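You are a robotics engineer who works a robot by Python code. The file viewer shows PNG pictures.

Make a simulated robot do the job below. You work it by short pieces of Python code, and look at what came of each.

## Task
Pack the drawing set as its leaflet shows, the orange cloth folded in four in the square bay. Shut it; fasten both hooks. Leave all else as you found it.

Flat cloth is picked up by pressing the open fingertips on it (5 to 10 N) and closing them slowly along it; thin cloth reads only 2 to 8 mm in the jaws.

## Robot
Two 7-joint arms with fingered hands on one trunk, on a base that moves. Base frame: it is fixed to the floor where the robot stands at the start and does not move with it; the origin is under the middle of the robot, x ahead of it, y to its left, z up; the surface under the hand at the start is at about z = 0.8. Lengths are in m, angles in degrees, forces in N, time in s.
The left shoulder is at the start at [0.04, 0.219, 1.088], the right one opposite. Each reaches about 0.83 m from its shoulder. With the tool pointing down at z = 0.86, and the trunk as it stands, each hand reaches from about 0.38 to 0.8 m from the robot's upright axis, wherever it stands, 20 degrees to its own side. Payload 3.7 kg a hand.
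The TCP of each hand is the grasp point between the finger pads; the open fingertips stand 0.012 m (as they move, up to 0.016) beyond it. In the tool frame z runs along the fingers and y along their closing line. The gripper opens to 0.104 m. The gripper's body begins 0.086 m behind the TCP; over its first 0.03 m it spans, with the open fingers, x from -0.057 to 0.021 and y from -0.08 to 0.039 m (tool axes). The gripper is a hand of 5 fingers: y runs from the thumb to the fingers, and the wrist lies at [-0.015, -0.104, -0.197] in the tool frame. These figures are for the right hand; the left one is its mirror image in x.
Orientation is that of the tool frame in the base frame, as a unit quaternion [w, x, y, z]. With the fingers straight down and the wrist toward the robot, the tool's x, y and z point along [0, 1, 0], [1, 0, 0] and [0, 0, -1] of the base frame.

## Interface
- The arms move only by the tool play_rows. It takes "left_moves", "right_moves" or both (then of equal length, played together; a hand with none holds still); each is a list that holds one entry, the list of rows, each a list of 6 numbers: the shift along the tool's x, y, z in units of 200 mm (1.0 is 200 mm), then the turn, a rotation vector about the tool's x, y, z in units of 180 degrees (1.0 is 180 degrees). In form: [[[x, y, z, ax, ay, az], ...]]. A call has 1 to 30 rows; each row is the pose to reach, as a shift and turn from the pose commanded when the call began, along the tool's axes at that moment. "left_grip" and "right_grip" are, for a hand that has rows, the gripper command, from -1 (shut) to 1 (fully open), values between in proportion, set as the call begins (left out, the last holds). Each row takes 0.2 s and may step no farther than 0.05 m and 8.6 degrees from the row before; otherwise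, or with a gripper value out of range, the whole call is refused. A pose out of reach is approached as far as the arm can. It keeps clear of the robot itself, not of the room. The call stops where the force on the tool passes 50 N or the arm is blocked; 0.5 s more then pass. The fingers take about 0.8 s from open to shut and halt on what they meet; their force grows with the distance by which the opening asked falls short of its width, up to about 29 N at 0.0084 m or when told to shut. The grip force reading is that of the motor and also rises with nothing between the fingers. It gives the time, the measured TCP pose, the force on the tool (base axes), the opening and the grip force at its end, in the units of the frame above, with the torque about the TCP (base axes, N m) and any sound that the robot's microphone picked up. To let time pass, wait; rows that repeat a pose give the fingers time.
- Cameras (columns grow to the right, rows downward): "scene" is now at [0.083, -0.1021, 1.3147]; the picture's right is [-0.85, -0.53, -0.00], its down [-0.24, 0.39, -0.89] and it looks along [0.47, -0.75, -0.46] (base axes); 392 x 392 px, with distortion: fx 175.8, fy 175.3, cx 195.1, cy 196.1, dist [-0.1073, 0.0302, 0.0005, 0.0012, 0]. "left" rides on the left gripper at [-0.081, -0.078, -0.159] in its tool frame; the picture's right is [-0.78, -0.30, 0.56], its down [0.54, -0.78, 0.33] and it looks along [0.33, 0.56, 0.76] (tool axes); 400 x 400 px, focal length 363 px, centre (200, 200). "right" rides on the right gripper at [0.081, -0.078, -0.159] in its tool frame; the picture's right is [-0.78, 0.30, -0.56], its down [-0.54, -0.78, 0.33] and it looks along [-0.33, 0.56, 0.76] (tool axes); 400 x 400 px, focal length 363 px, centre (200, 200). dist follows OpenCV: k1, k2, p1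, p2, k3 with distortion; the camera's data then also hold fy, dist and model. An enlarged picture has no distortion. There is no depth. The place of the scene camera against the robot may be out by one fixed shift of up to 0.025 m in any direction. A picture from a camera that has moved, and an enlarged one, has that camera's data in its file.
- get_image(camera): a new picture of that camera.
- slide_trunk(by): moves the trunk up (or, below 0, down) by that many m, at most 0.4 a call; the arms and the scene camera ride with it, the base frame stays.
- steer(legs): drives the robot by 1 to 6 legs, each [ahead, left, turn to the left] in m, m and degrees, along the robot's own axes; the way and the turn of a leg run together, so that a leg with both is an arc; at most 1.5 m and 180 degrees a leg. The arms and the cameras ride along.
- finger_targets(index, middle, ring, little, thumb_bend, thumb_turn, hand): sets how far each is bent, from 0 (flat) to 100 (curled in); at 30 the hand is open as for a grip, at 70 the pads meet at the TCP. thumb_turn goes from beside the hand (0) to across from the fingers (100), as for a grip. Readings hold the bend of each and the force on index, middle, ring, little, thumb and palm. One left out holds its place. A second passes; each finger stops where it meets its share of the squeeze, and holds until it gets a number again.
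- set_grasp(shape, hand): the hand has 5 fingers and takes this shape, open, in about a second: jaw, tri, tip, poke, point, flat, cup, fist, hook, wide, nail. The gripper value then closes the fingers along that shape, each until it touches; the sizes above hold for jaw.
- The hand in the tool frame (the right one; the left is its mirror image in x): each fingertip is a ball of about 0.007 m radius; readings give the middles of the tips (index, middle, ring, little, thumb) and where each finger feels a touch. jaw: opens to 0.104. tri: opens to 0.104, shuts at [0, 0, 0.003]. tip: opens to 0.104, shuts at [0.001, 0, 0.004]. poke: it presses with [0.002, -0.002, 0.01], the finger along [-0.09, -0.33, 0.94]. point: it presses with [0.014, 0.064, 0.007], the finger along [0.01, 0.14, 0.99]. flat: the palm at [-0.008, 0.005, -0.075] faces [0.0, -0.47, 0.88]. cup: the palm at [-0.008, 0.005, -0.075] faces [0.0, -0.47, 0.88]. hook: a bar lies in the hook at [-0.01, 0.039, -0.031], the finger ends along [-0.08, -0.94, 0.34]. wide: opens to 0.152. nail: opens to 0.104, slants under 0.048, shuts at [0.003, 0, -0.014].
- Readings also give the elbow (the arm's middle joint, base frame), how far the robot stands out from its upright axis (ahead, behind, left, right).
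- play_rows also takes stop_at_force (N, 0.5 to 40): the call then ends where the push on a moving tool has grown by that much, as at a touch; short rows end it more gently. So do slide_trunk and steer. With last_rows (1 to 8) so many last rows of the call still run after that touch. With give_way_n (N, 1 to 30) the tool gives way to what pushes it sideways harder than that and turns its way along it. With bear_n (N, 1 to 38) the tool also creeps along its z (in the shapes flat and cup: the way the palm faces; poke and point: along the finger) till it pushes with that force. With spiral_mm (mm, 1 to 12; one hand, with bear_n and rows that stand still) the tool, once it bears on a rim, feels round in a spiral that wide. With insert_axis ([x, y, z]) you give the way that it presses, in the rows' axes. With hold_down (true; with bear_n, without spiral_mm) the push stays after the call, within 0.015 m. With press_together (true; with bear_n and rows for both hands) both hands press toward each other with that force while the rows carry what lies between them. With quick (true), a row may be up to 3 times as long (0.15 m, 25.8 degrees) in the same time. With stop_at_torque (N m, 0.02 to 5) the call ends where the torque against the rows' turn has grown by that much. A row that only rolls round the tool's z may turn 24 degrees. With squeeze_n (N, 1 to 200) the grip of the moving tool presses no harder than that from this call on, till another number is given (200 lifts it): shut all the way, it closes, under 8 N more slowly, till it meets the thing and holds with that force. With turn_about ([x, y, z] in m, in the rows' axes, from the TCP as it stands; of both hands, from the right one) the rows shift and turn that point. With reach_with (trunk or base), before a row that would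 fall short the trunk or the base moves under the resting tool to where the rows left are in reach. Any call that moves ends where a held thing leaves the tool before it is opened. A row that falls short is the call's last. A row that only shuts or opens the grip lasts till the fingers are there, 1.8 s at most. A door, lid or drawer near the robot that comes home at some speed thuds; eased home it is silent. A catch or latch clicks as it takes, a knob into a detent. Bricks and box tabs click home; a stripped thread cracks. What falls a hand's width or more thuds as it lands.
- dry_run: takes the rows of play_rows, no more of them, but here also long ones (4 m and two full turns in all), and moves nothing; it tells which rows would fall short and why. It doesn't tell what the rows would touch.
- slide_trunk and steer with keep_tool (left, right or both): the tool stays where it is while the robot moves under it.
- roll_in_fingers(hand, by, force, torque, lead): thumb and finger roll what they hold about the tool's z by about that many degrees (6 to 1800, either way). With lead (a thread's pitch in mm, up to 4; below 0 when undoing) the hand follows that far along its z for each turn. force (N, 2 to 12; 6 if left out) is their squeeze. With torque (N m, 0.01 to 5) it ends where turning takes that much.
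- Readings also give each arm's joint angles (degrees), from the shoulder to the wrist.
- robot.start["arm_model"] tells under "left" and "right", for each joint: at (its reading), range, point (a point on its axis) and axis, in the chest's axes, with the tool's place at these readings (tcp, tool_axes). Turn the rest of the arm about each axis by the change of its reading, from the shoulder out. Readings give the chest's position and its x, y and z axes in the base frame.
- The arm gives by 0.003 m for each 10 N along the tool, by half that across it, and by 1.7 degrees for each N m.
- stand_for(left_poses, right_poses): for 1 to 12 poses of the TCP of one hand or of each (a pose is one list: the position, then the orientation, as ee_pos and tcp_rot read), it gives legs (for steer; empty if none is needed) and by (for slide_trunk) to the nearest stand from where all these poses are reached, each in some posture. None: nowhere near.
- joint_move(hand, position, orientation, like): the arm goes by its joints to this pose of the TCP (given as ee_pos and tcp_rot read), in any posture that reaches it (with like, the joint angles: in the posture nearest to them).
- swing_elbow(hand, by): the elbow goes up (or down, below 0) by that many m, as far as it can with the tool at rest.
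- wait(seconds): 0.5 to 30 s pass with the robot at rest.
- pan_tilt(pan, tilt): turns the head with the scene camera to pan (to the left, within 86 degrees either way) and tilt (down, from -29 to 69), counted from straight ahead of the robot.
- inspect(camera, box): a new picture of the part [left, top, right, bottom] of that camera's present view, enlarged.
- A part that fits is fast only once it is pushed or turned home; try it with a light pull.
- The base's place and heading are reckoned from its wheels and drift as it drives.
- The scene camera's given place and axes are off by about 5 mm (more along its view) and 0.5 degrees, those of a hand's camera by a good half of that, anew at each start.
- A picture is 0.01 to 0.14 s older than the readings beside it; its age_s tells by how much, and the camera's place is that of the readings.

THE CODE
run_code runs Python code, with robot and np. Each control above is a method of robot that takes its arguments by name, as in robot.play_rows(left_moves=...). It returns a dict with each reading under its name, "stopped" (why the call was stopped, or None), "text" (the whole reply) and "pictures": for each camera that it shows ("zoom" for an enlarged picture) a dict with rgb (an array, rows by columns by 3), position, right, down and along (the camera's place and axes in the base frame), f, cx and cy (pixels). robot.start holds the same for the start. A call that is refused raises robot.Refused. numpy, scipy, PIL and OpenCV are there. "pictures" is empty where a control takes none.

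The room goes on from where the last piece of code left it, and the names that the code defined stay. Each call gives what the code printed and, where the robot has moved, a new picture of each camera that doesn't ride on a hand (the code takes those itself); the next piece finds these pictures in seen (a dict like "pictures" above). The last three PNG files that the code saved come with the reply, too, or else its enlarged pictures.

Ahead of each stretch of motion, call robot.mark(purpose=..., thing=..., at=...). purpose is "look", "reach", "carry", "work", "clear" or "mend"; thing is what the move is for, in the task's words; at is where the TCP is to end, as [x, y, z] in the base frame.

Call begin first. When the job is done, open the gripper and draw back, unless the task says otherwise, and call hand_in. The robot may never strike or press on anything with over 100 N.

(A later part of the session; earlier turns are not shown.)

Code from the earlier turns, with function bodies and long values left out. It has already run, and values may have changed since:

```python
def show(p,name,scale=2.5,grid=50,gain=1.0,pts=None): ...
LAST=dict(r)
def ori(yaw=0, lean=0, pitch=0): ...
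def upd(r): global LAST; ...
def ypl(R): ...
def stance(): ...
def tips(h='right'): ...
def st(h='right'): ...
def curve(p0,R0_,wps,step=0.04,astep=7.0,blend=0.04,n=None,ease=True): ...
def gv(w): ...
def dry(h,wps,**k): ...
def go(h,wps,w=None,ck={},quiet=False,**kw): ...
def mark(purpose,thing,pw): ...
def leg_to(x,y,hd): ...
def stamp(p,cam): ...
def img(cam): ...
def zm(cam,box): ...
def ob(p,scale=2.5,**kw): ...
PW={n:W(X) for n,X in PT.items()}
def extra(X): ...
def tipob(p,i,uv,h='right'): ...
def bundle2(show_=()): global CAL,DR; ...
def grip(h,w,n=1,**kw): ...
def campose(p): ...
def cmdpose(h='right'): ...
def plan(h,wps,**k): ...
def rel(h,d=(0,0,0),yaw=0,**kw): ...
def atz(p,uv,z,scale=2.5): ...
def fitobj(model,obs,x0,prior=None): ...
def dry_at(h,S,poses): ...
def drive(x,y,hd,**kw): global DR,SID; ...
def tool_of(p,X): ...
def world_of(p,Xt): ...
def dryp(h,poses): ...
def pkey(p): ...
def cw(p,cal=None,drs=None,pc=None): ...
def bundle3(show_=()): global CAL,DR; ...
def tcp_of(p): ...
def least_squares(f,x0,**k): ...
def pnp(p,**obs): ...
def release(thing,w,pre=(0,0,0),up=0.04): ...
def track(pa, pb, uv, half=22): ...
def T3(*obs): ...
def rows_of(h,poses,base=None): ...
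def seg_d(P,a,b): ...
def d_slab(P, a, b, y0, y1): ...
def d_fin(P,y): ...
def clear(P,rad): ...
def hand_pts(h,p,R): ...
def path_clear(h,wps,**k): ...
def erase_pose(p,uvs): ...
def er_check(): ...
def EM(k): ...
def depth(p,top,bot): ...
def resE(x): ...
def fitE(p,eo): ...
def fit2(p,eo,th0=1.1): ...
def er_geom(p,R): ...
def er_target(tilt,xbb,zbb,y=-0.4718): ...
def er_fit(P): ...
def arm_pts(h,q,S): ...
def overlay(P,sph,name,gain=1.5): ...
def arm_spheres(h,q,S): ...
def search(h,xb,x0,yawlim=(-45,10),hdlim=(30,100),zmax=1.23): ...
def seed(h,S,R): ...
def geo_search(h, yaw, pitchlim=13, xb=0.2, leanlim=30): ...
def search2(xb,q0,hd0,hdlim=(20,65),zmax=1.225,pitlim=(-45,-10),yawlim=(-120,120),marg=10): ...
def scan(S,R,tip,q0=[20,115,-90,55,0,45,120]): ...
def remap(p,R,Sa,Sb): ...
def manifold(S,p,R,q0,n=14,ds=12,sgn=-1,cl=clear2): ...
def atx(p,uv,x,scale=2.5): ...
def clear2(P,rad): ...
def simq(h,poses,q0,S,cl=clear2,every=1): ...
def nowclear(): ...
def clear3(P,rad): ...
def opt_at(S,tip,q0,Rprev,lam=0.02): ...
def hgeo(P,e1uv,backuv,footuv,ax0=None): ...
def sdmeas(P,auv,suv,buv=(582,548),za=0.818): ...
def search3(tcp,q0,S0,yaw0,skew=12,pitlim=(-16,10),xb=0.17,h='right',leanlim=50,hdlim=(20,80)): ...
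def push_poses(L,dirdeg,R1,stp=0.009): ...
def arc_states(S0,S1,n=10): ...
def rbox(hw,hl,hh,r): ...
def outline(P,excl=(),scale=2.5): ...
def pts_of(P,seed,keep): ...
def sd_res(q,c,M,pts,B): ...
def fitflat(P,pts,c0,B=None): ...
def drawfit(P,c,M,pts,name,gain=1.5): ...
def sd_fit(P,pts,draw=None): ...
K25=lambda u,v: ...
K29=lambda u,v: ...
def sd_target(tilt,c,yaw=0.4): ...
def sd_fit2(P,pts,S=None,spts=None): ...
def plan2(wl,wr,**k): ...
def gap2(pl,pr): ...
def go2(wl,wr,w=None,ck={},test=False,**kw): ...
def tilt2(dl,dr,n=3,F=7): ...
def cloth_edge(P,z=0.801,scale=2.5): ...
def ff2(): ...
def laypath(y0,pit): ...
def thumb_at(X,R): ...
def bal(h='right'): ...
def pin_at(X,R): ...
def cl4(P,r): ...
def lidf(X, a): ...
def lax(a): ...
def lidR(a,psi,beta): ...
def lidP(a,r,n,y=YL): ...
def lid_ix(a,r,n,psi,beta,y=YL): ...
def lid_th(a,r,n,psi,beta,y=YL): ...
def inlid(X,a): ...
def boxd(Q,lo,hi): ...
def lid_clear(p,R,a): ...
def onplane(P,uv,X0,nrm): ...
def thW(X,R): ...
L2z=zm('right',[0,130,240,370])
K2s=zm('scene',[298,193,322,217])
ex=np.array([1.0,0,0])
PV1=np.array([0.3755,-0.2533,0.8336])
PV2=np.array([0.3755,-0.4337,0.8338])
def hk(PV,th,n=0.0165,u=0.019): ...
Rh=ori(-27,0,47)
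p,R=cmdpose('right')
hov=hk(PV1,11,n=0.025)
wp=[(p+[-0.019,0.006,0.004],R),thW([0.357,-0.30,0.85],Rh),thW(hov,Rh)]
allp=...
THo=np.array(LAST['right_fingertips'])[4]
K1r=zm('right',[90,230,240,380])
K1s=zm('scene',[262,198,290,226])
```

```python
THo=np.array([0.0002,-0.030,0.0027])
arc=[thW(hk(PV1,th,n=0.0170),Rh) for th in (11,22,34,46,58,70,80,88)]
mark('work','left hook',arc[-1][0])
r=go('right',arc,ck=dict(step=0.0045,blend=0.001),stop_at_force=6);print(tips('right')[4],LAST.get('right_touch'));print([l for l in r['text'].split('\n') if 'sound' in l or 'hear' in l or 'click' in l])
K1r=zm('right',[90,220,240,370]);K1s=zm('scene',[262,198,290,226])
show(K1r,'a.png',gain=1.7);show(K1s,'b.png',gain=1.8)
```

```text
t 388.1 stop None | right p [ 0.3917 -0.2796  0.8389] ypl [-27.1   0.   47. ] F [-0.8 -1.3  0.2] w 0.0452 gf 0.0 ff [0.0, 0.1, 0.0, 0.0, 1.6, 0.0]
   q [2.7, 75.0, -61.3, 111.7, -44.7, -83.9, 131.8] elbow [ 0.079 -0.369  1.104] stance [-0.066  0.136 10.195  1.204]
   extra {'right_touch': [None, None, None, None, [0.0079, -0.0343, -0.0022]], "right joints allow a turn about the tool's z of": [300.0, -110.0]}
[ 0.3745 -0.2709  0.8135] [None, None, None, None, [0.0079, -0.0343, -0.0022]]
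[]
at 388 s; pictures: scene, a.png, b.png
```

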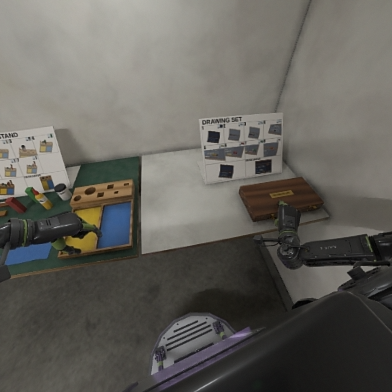

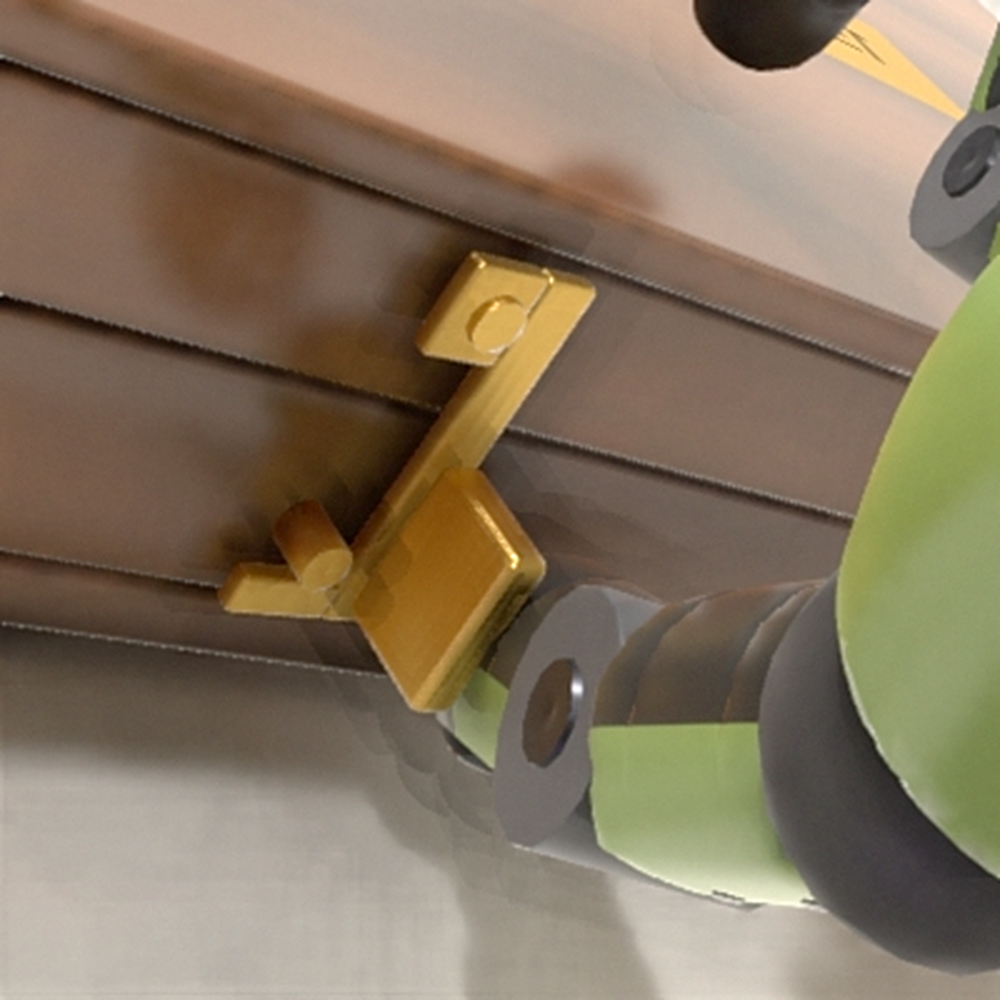

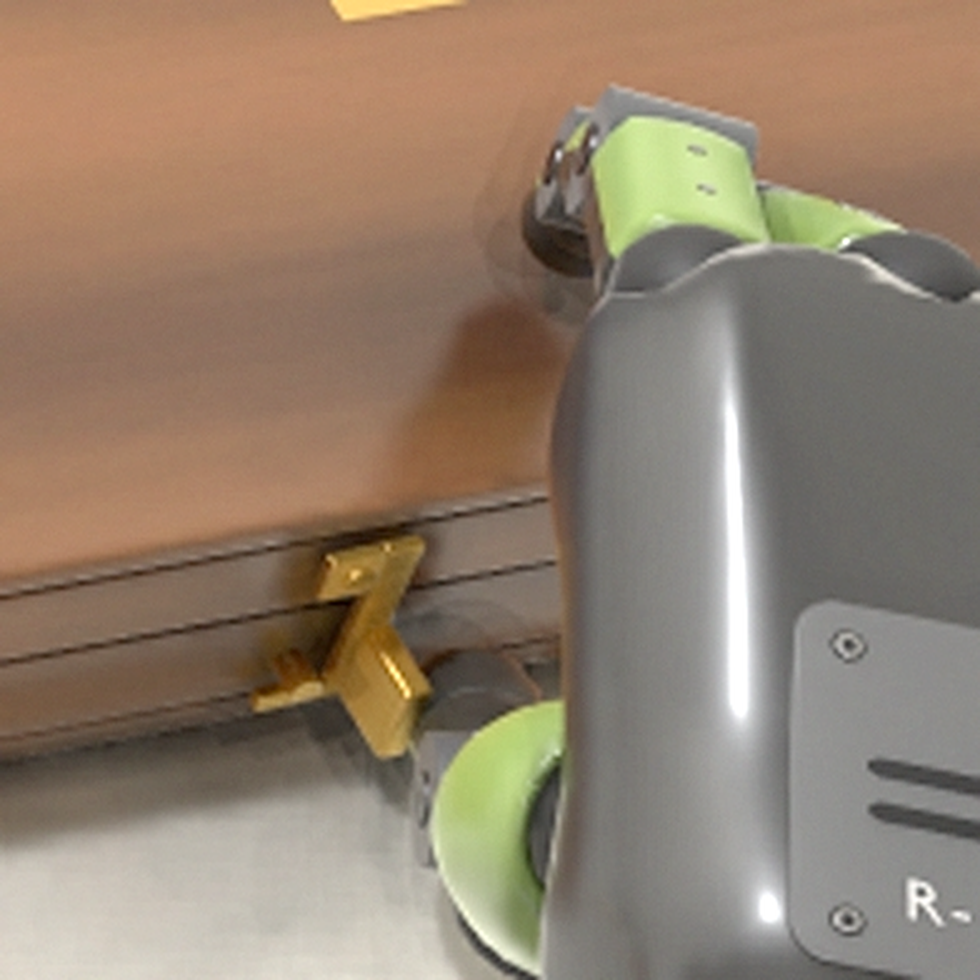

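```python
def hookang(P,a,b,x=0.3825):
    A=onplane(P,a,np.array([x,0,0]),ex);B=onplane(P,b,np.array([x,0,0]),ex);d=B-A;return np.degrees(np.arctan2(-d[2],-d[1])).round(1),A.round(4),B.round(4)
print('shank outer',hookang(K1r,(597,291),(480,467)))
print('shank inner',hookang(K1r,(483,368),(365,545)))
print('tab end',hookang(K1r,(515,562),(415,708),0.3715))
for n,uv,x in [('piv',(497,323),0.3815),('pin',(326,566),0.3795),('pin',(326,566),0.381),('clawtip',(222,605),0.3825)]: print(n,onplane(K1r,uv,np.array([x,0,0]),ex).round(4))
print(r['text'][-700:])
```

```text
shank outer (np.float64(84.5), array([ 0.3825, -0.2591,  0.84  ]), array([ 0.3825, -0.2606,  0.8238]))
shank inner (np.float64(84.9), array([ 0.3825, -0.2542,  0.8316]), array([ 0.3825, -0.2556,  0.8153]))
tab end (np.float64(85.1), array([ 0.3715, -0.2564,  0.824 ]), array([ 0.3715, -0.2576,  0.8107]))
piv [ 0.3815 -0.2513  0.8358]
pin [ 0.3795 -0.2501  0.8151]
pin [ 0.381  -0.2518  0.8141]
clawtip [ 0.3825 -0.2472  0.8083]
0.1, 0.0, 0.0, 1.6, 0.0]
right_fingertips: [[0.0, 0.0305, 0.0044], [-0.0075, -0.0039, -0.0466], [-0.0256, -0.0069, -0.0558], [-0.0366, -0.0084, -0.0614], [-0.0001, -0.0317, 0.0032]]
right_touch: [-, -, -, -, [0.0079, -0.0343, -0.0022]]
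right_joint angles: [2.7, 75.0, -61.3, 111.7, -44.7, -83.9, 131.8]
right_elbow: [-0.0535, -0.3779, 1.104]
right joints allow a turn about the tool's z of: [300.0, -110.0]
trunk travel left (down, up): [-0.44, 0.031]
robot x, y, heading: [-0.0186, 0.1463, -9.7]
stands out: [0.485, 0.315, 0.574, 0.592]
chest position: [-0.0192, 0.1467, 1.2043]
chest axes: [[0.9853, -0.1706, -0.0008], [0.1706, 0.9853, 0.0006], [0.0007, -0.0007, 1.0]]
head pan, tilt: [-22.1, 48.0]
at 388 s; pictures: none, as the robot has not moved
```

```python
p,R=cmdpose('right')
r=go('right',[(p+[0,0.0035,0.0005],R)],ck=dict(n=3),stop_at_force=3);print(tips('right')[4],LAST.get('right_touch'));print([l for l in r['text'].split('\n') if 'sound' in l or 'hear' in l or 'click' in l])
K1r=zm('right',[90,220,240,370]);K1s=zm('scene',[262,198,290,226])
show(K1r,'a.png',gain=1.7);show(K1s,'b.png',gain=1.8)
```

```text
t 389.0 stop None | right p [ 0.3912 -0.2786  0.8391] ypl [-27.    0.1  47. ] F [-1.8 -2.1 -0.1] w 0.0441 gf 0.1 ff [0.1, 0.0, 0.0, 0.1, 2.7, 0.0]
   q [2.7, 74.7, -61.3, 112.0, -44.8, -84.3, 131.1] elbow [ 0.079 -0.367  1.104] stance [-0.066  0.136 10.195  1.204]
   extra {'right_touch': [None, None, None, None, [0.007, -0.0342, -0.0015]], "right joints allow a turn about the tool's z of": [300.0, -170.0]}
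[ 0.3734 -0.2709  0.8124] [None, None, None, None, [0.007, -0.0342, -0.0015]]
[]
at 389 s; pictures: scene, a.png, b.png
```

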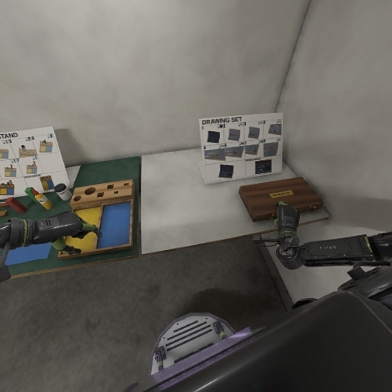

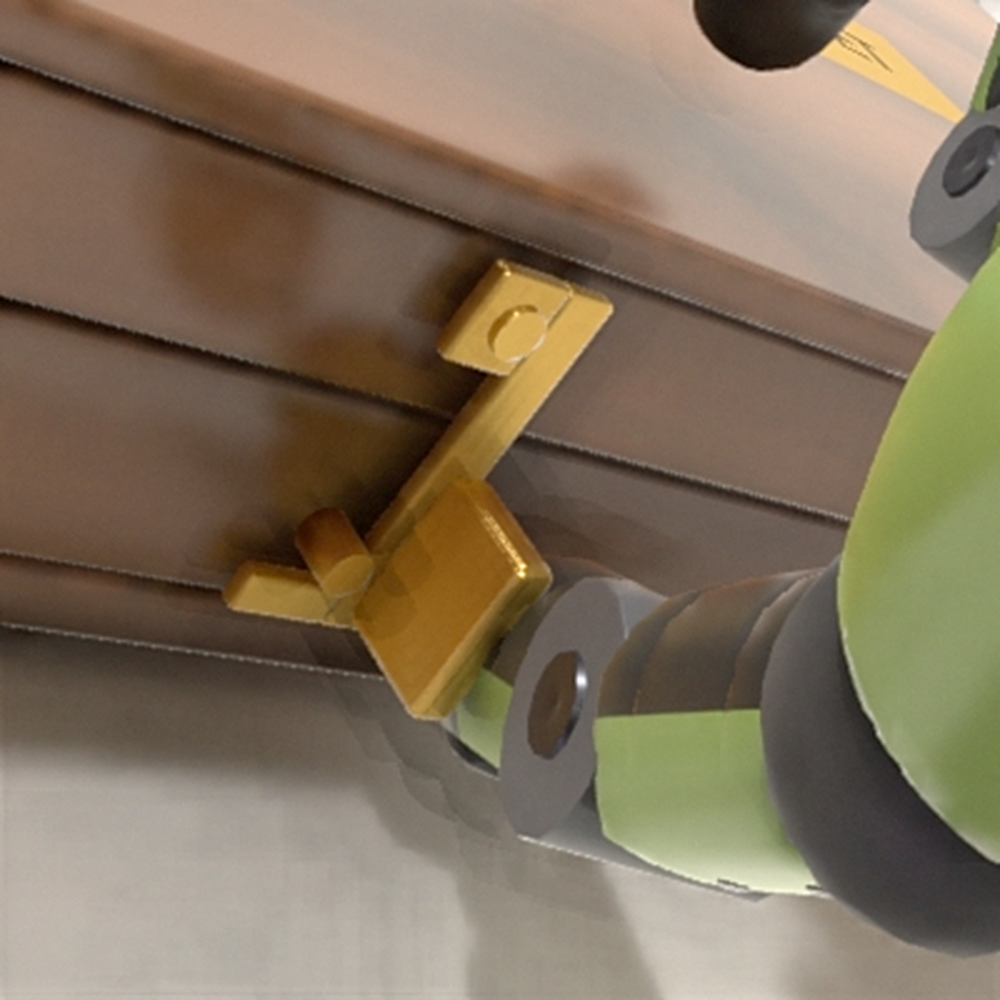

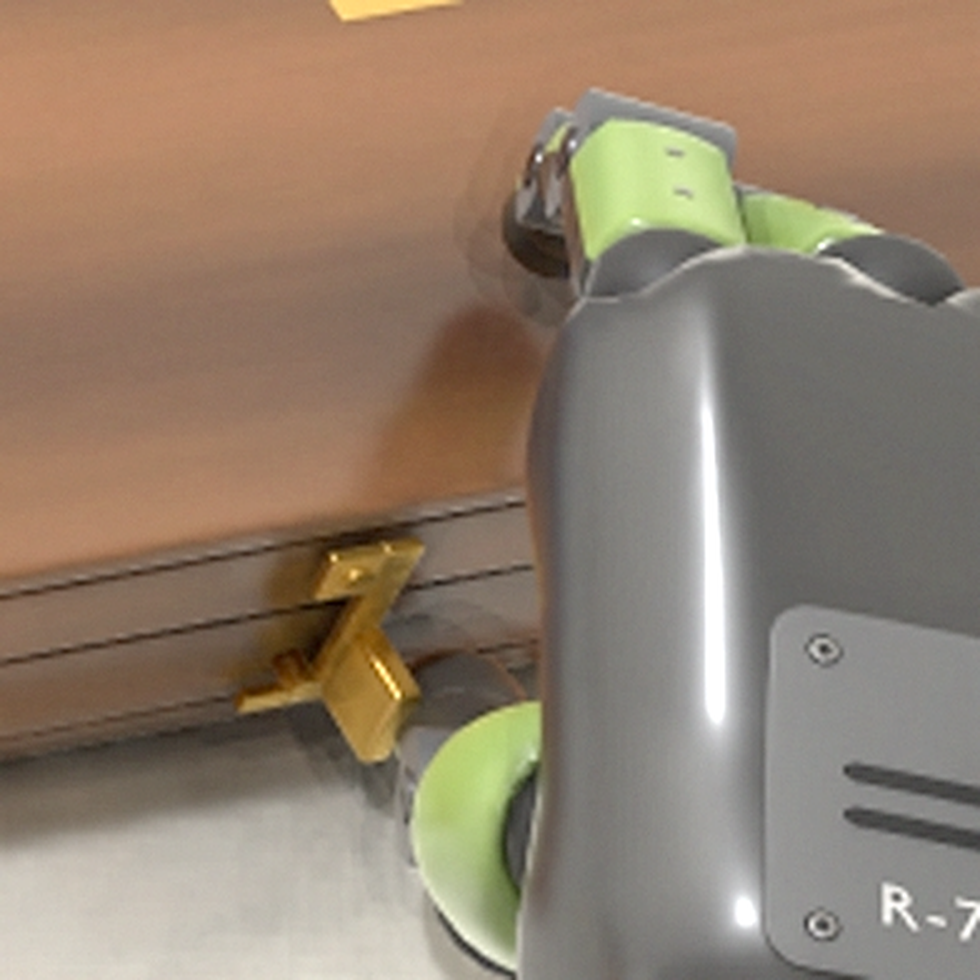

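```python
print(hookang(K1r,(613,308),(487,479)),hookang(K1r,(522,572),(415,716),0.3715))
THo=np.array([0.0002,-0.0308,0.003])
hov=hk(PV2,11,n=0.025)
wp=[thW([0.372,-0.281,0.816],Rh),thW([0.359,-0.305,0.83],Rh),thW([0.359,-0.40,0.854],Rh),thW(hov,Rh)]
mark('reach','right hook',wp[-1][0])
if dry('right',wp,step=0.028,blend=0.008):
    r=go('right',wp,ck=dict(step=0.028,blend=0.008));print(tips('right')[[0,4]],np.array(LAST['right_fingertips'])[4])
K2r=zm('right',[90,230,240,380]);K1s=zm('scene',[262,198,290,226])
show(cw(K2r),'a.png',gain=1.5,pts=[tips('right')[4],[0.3825,PV2[1],PV2[2]],[0.3715,-0.266-0.1804,0.8394],[0.3715,-0.279-0.1804,0.8372],PW['pin2']]);show(K1s,'b.png',gain=1.6)
```

```text
(np.float64(88.4), array([ 0.3825, -0.2617,  0.8384]), array([ 0.3825, -0.2622,  0.8219])) (np.float64(88.4), array([ 0.3715, -0.258 ,  0.8221]), array([ 0.3715, -0.2584,  0.8087]))
9 rows: every row is in reach
t 391.2 stop None | right p [ 0.3902 -0.4672  0.8791] ypl [-27.    0.   46.9] F [ 0.6  0.1 -0.5] w 0.0441 gf 0.2 ff [0.0, 0.0, 0.0, 0.0, 0.1, 0.1]
   q [-3.8, 94.0, -63.1, 93.8, -47.1, -66.2, 164.9] elbow [ 0.073 -0.384  1.207] stance [-0.066  0.136 10.195  1.204]
   extra {"right joints allow a turn about the tool's z of": [40.0, -210.0]}
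[[ 0.4117 -0.4781  0.8984]
 [ 0.374  -0.4584  0.8547]] [ 0.0005 -0.0304  0.0032]
at 391 s; pictures: scene, a.png, b.png
```

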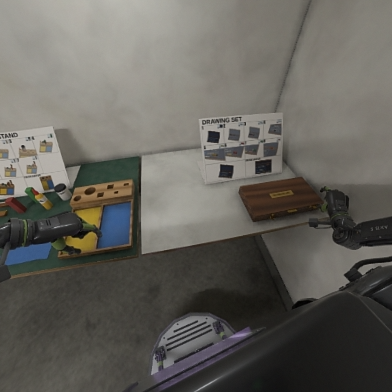

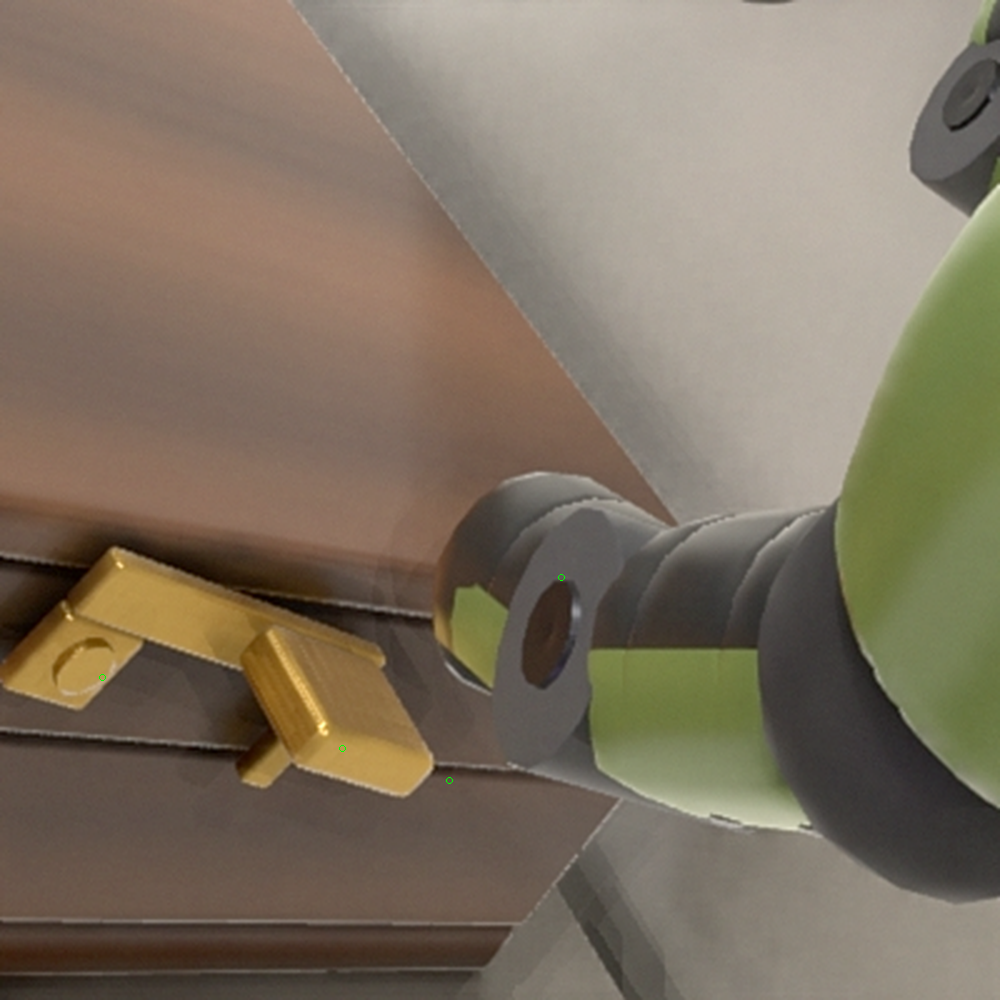

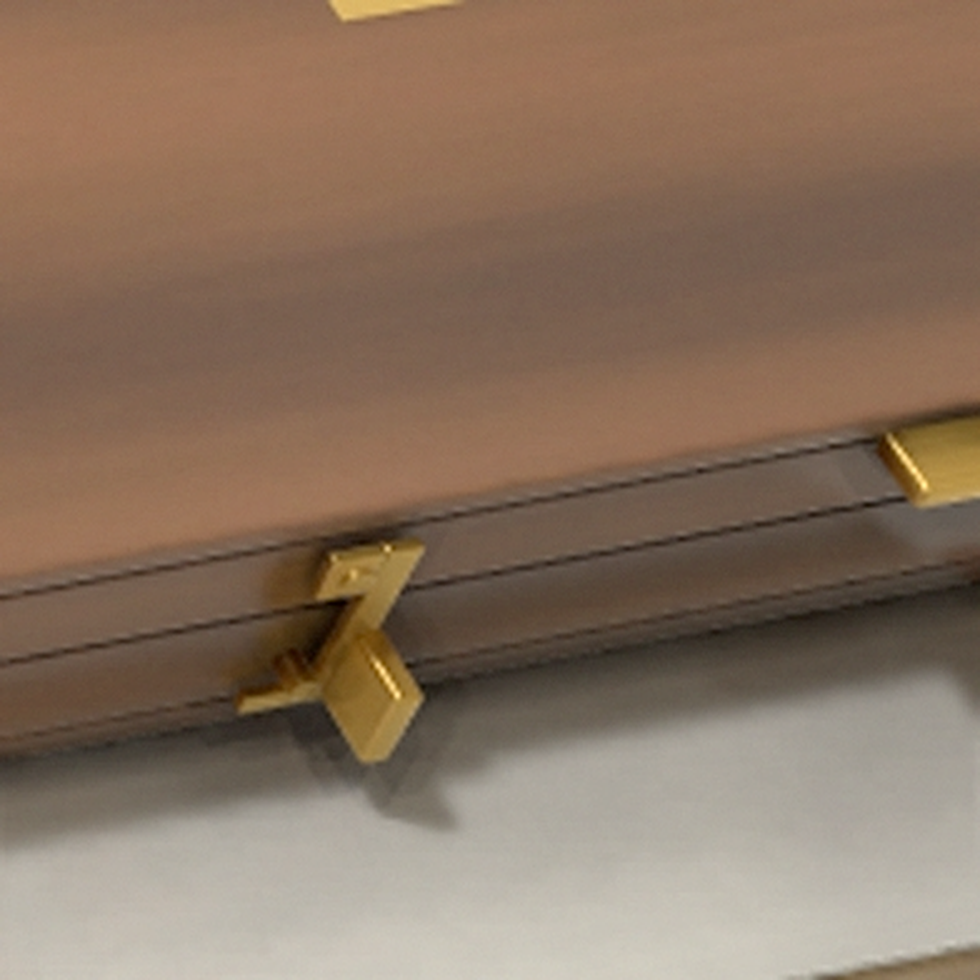

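```python
print(onplane(K2r,(84,666),np.array([0.3818,0,0]),ex))
PV2=np.array([0.3755,-0.4327,0.8342])
arc=[thW(hk(PV2,th,n=0.0170),Rh) for th in (11,22,34,46,58,70,80,88)]
arc.append((arc[-1][0]+[0,0.003,0.0003],Rh))
mark('work','right hook',arc[-1][0])
if dry('right',arc,step=0.0045,blend=0.001):
    r=go('right',arc,ck=dict(step=0.0045,blend=0.001),stop_at_force=6);print(tips('right')[4],LAST.get('right_touch'));print([l for l in r['text'].split('\n') if 'sound' in l or 'hear' in l or 'click' in l])
K2r=zm('right',[90,220,240,370])
show(K2r,'a.png',gain=1.7)
```

```text
[ 0.3818 -0.4309  0.8351]
12 rows: every row is in reach
t 394.1 stop None | right p [ 0.3925 -0.4571  0.8393] ypl [-27.1   0.2  47. ] F [-0.3 -3.3 -1. ] w 0.0454 gf 0.1 ff [0.1, 0.1, 0.0, 0.0, 2.9, 0.0]
   q [-3.3, 86.5, -62.2, 88.8, -49.5, -66.3, 162.3] elbow [ 0.072 -0.383  1.166] stance [-0.066  0.136 10.195  1.203]
   extra {'right_touch': [None, None, None, None, [0.0049, -0.0337, -0.0035]], "right joints allow a turn about the tool's z of": [300.0, -200.0]}
[ 0.3734 -0.4491  0.8154] [None, None, None, None, [0.0049, -0.0337, -0.0035]]
[]
at 394 s; pictures: scene, a.png
```

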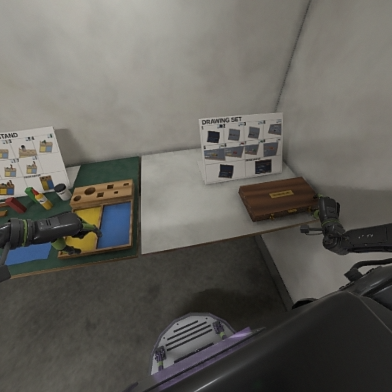

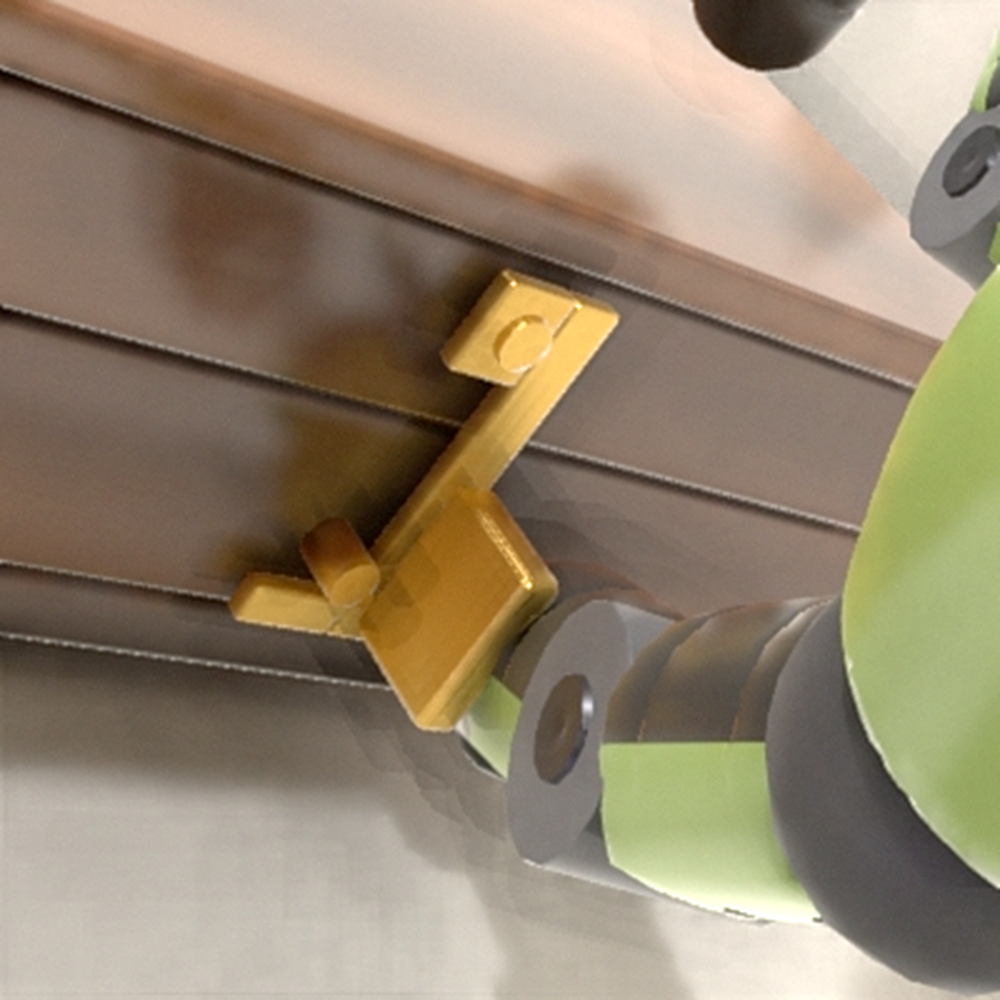

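```python
print(hookang(K2r,(619,318),(492,490)))
wp=[thW([0.371,-0.457,0.818],Rh),thW([0.352,-0.455,0.835],Rh),thW([0.342,-0.44,0.875],ori(-27,0,44))]
end=(np.array([0.33,-0.33,1.0]),ori(-25,0,30))
mark('clear','drawing set',end[0])
if dry('right',wp+[end],step=0.025,blend=0.008):
    p,R=cmdpose('right');ps=curve(p,R,wp,step=0.02,blend=0.006)
    r=upd(robot.play_rows(right_moves=[rows_of('right',ps)]))
    rows=plan('right',[end])
    r=upd(robot.play_rows(right_moves=[rows],right_grip=1,left_moves=[[[0]*6]*len(rows)],left_grip=1));st('right');st('left')
show(zm('scene',[232,168,326,236]),'a.png',gain=1.5);show(zm('scene',[262,193,322,228]),'b.png',gain=1.6);show(img('scene'),'c.png')
```

```text
(np.float64(88.4), array([ 0.3825, -0.4399,  0.837 ]), array([ 0.3825, -0.4403,  0.8207]))
11 rows: every row is in reach
t 398.2 stop None | right p [ 0.3306 -0.3285  1.0005] ypl [-25.    0.1  30.1] F [-0.  -0.8 -0.2] w 0.0987 gf 0.2 ff [0.0, 0.1, 0.1, 0.0, 0.1, 0.1]
   q [6.6, 128.0, -64.9, 139.3, -23.5, -59.3, 151.3] elbow [ 0.045 -0.333  1.38 ] stance [-0.066  0.136 10.195  1.202]
   extra {"left joints allow a turn about the tool's z of": [160.0, -170.0], "right joints allow a turn about the tool's z of": [90.0, -130.0]}
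t 398.2 stop None | left p [0.3192 0.3845 0.965 ] ypl [-60.    0.2  10.1] F [ 0.5 -0.  -0.2] w 0.102 gf 0.1 ff [0.0, 0.0, 0.1, 0.1, 0.0, 0.1]
   q [73.6, 68.1, -82.1, 113.6, 107.5, -44.4, -36.5] elbow [0.014 0.667 1.166] stance [-0.066  0.136 10.195  1.202]
   extra {"left joints allow a turn about the tool's z of": [160.0, -170.0], "right joints allow a turn about the tool's z of": [90.0, -130.0]}
at 398 s; pictures: scene, a.png, b.png, c.png
```

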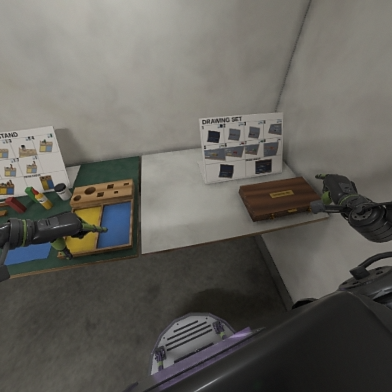

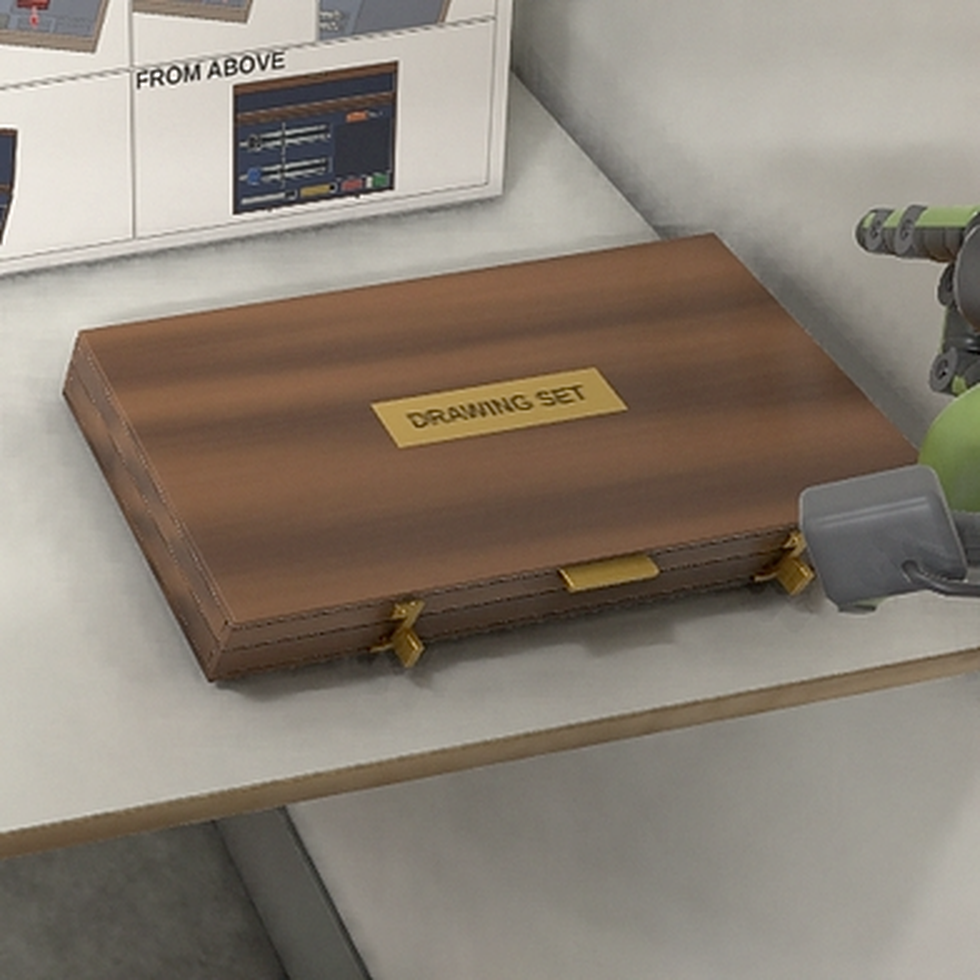

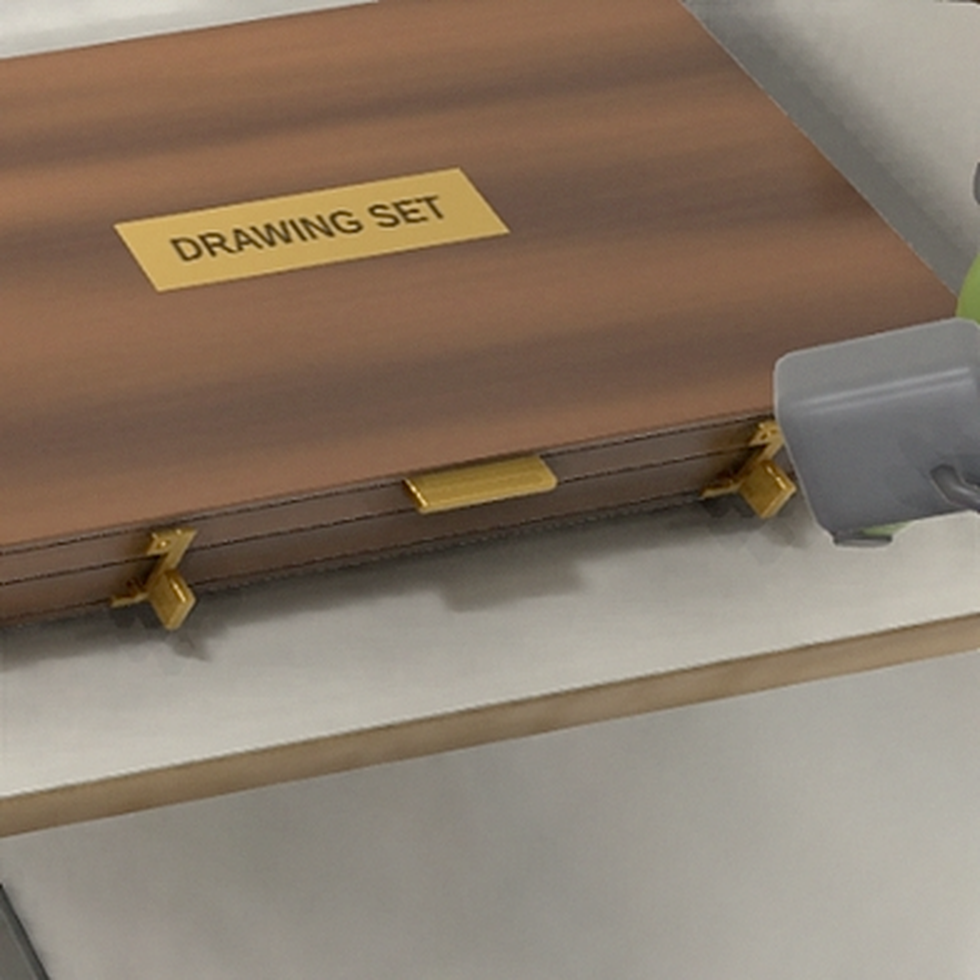

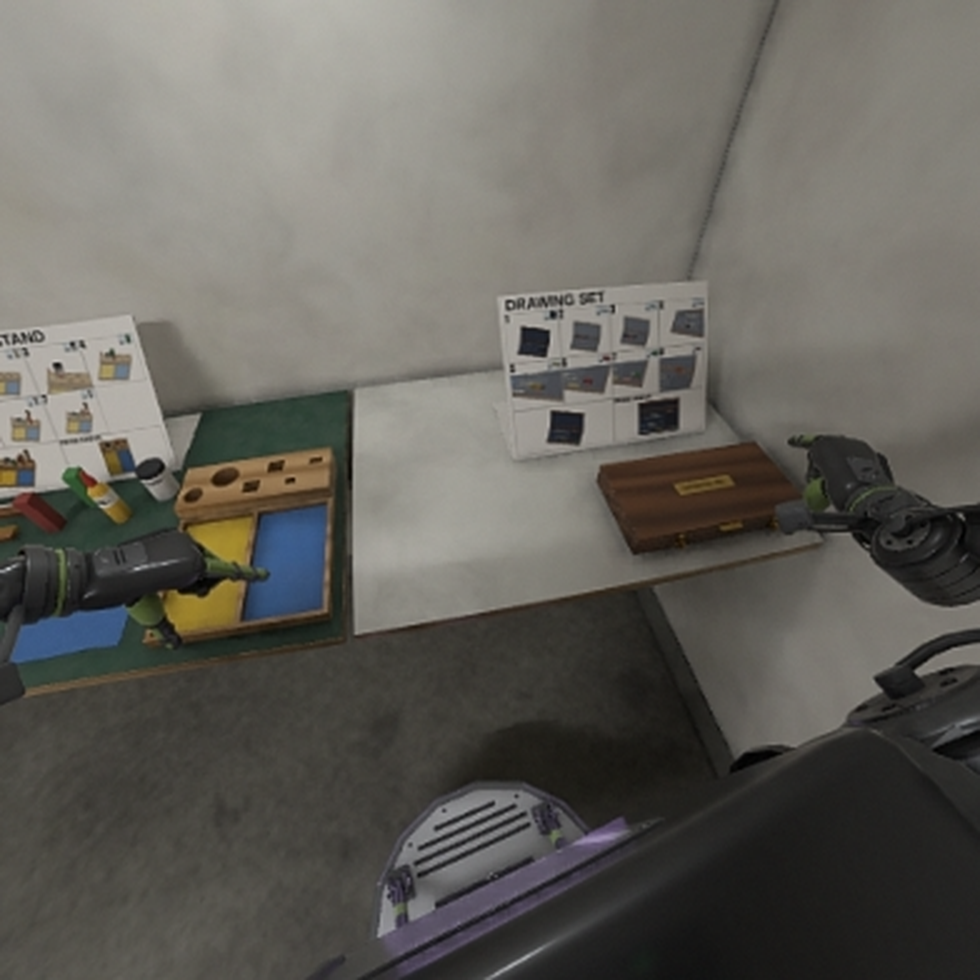

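Request:
hand_in()

```text
Handed in.
```

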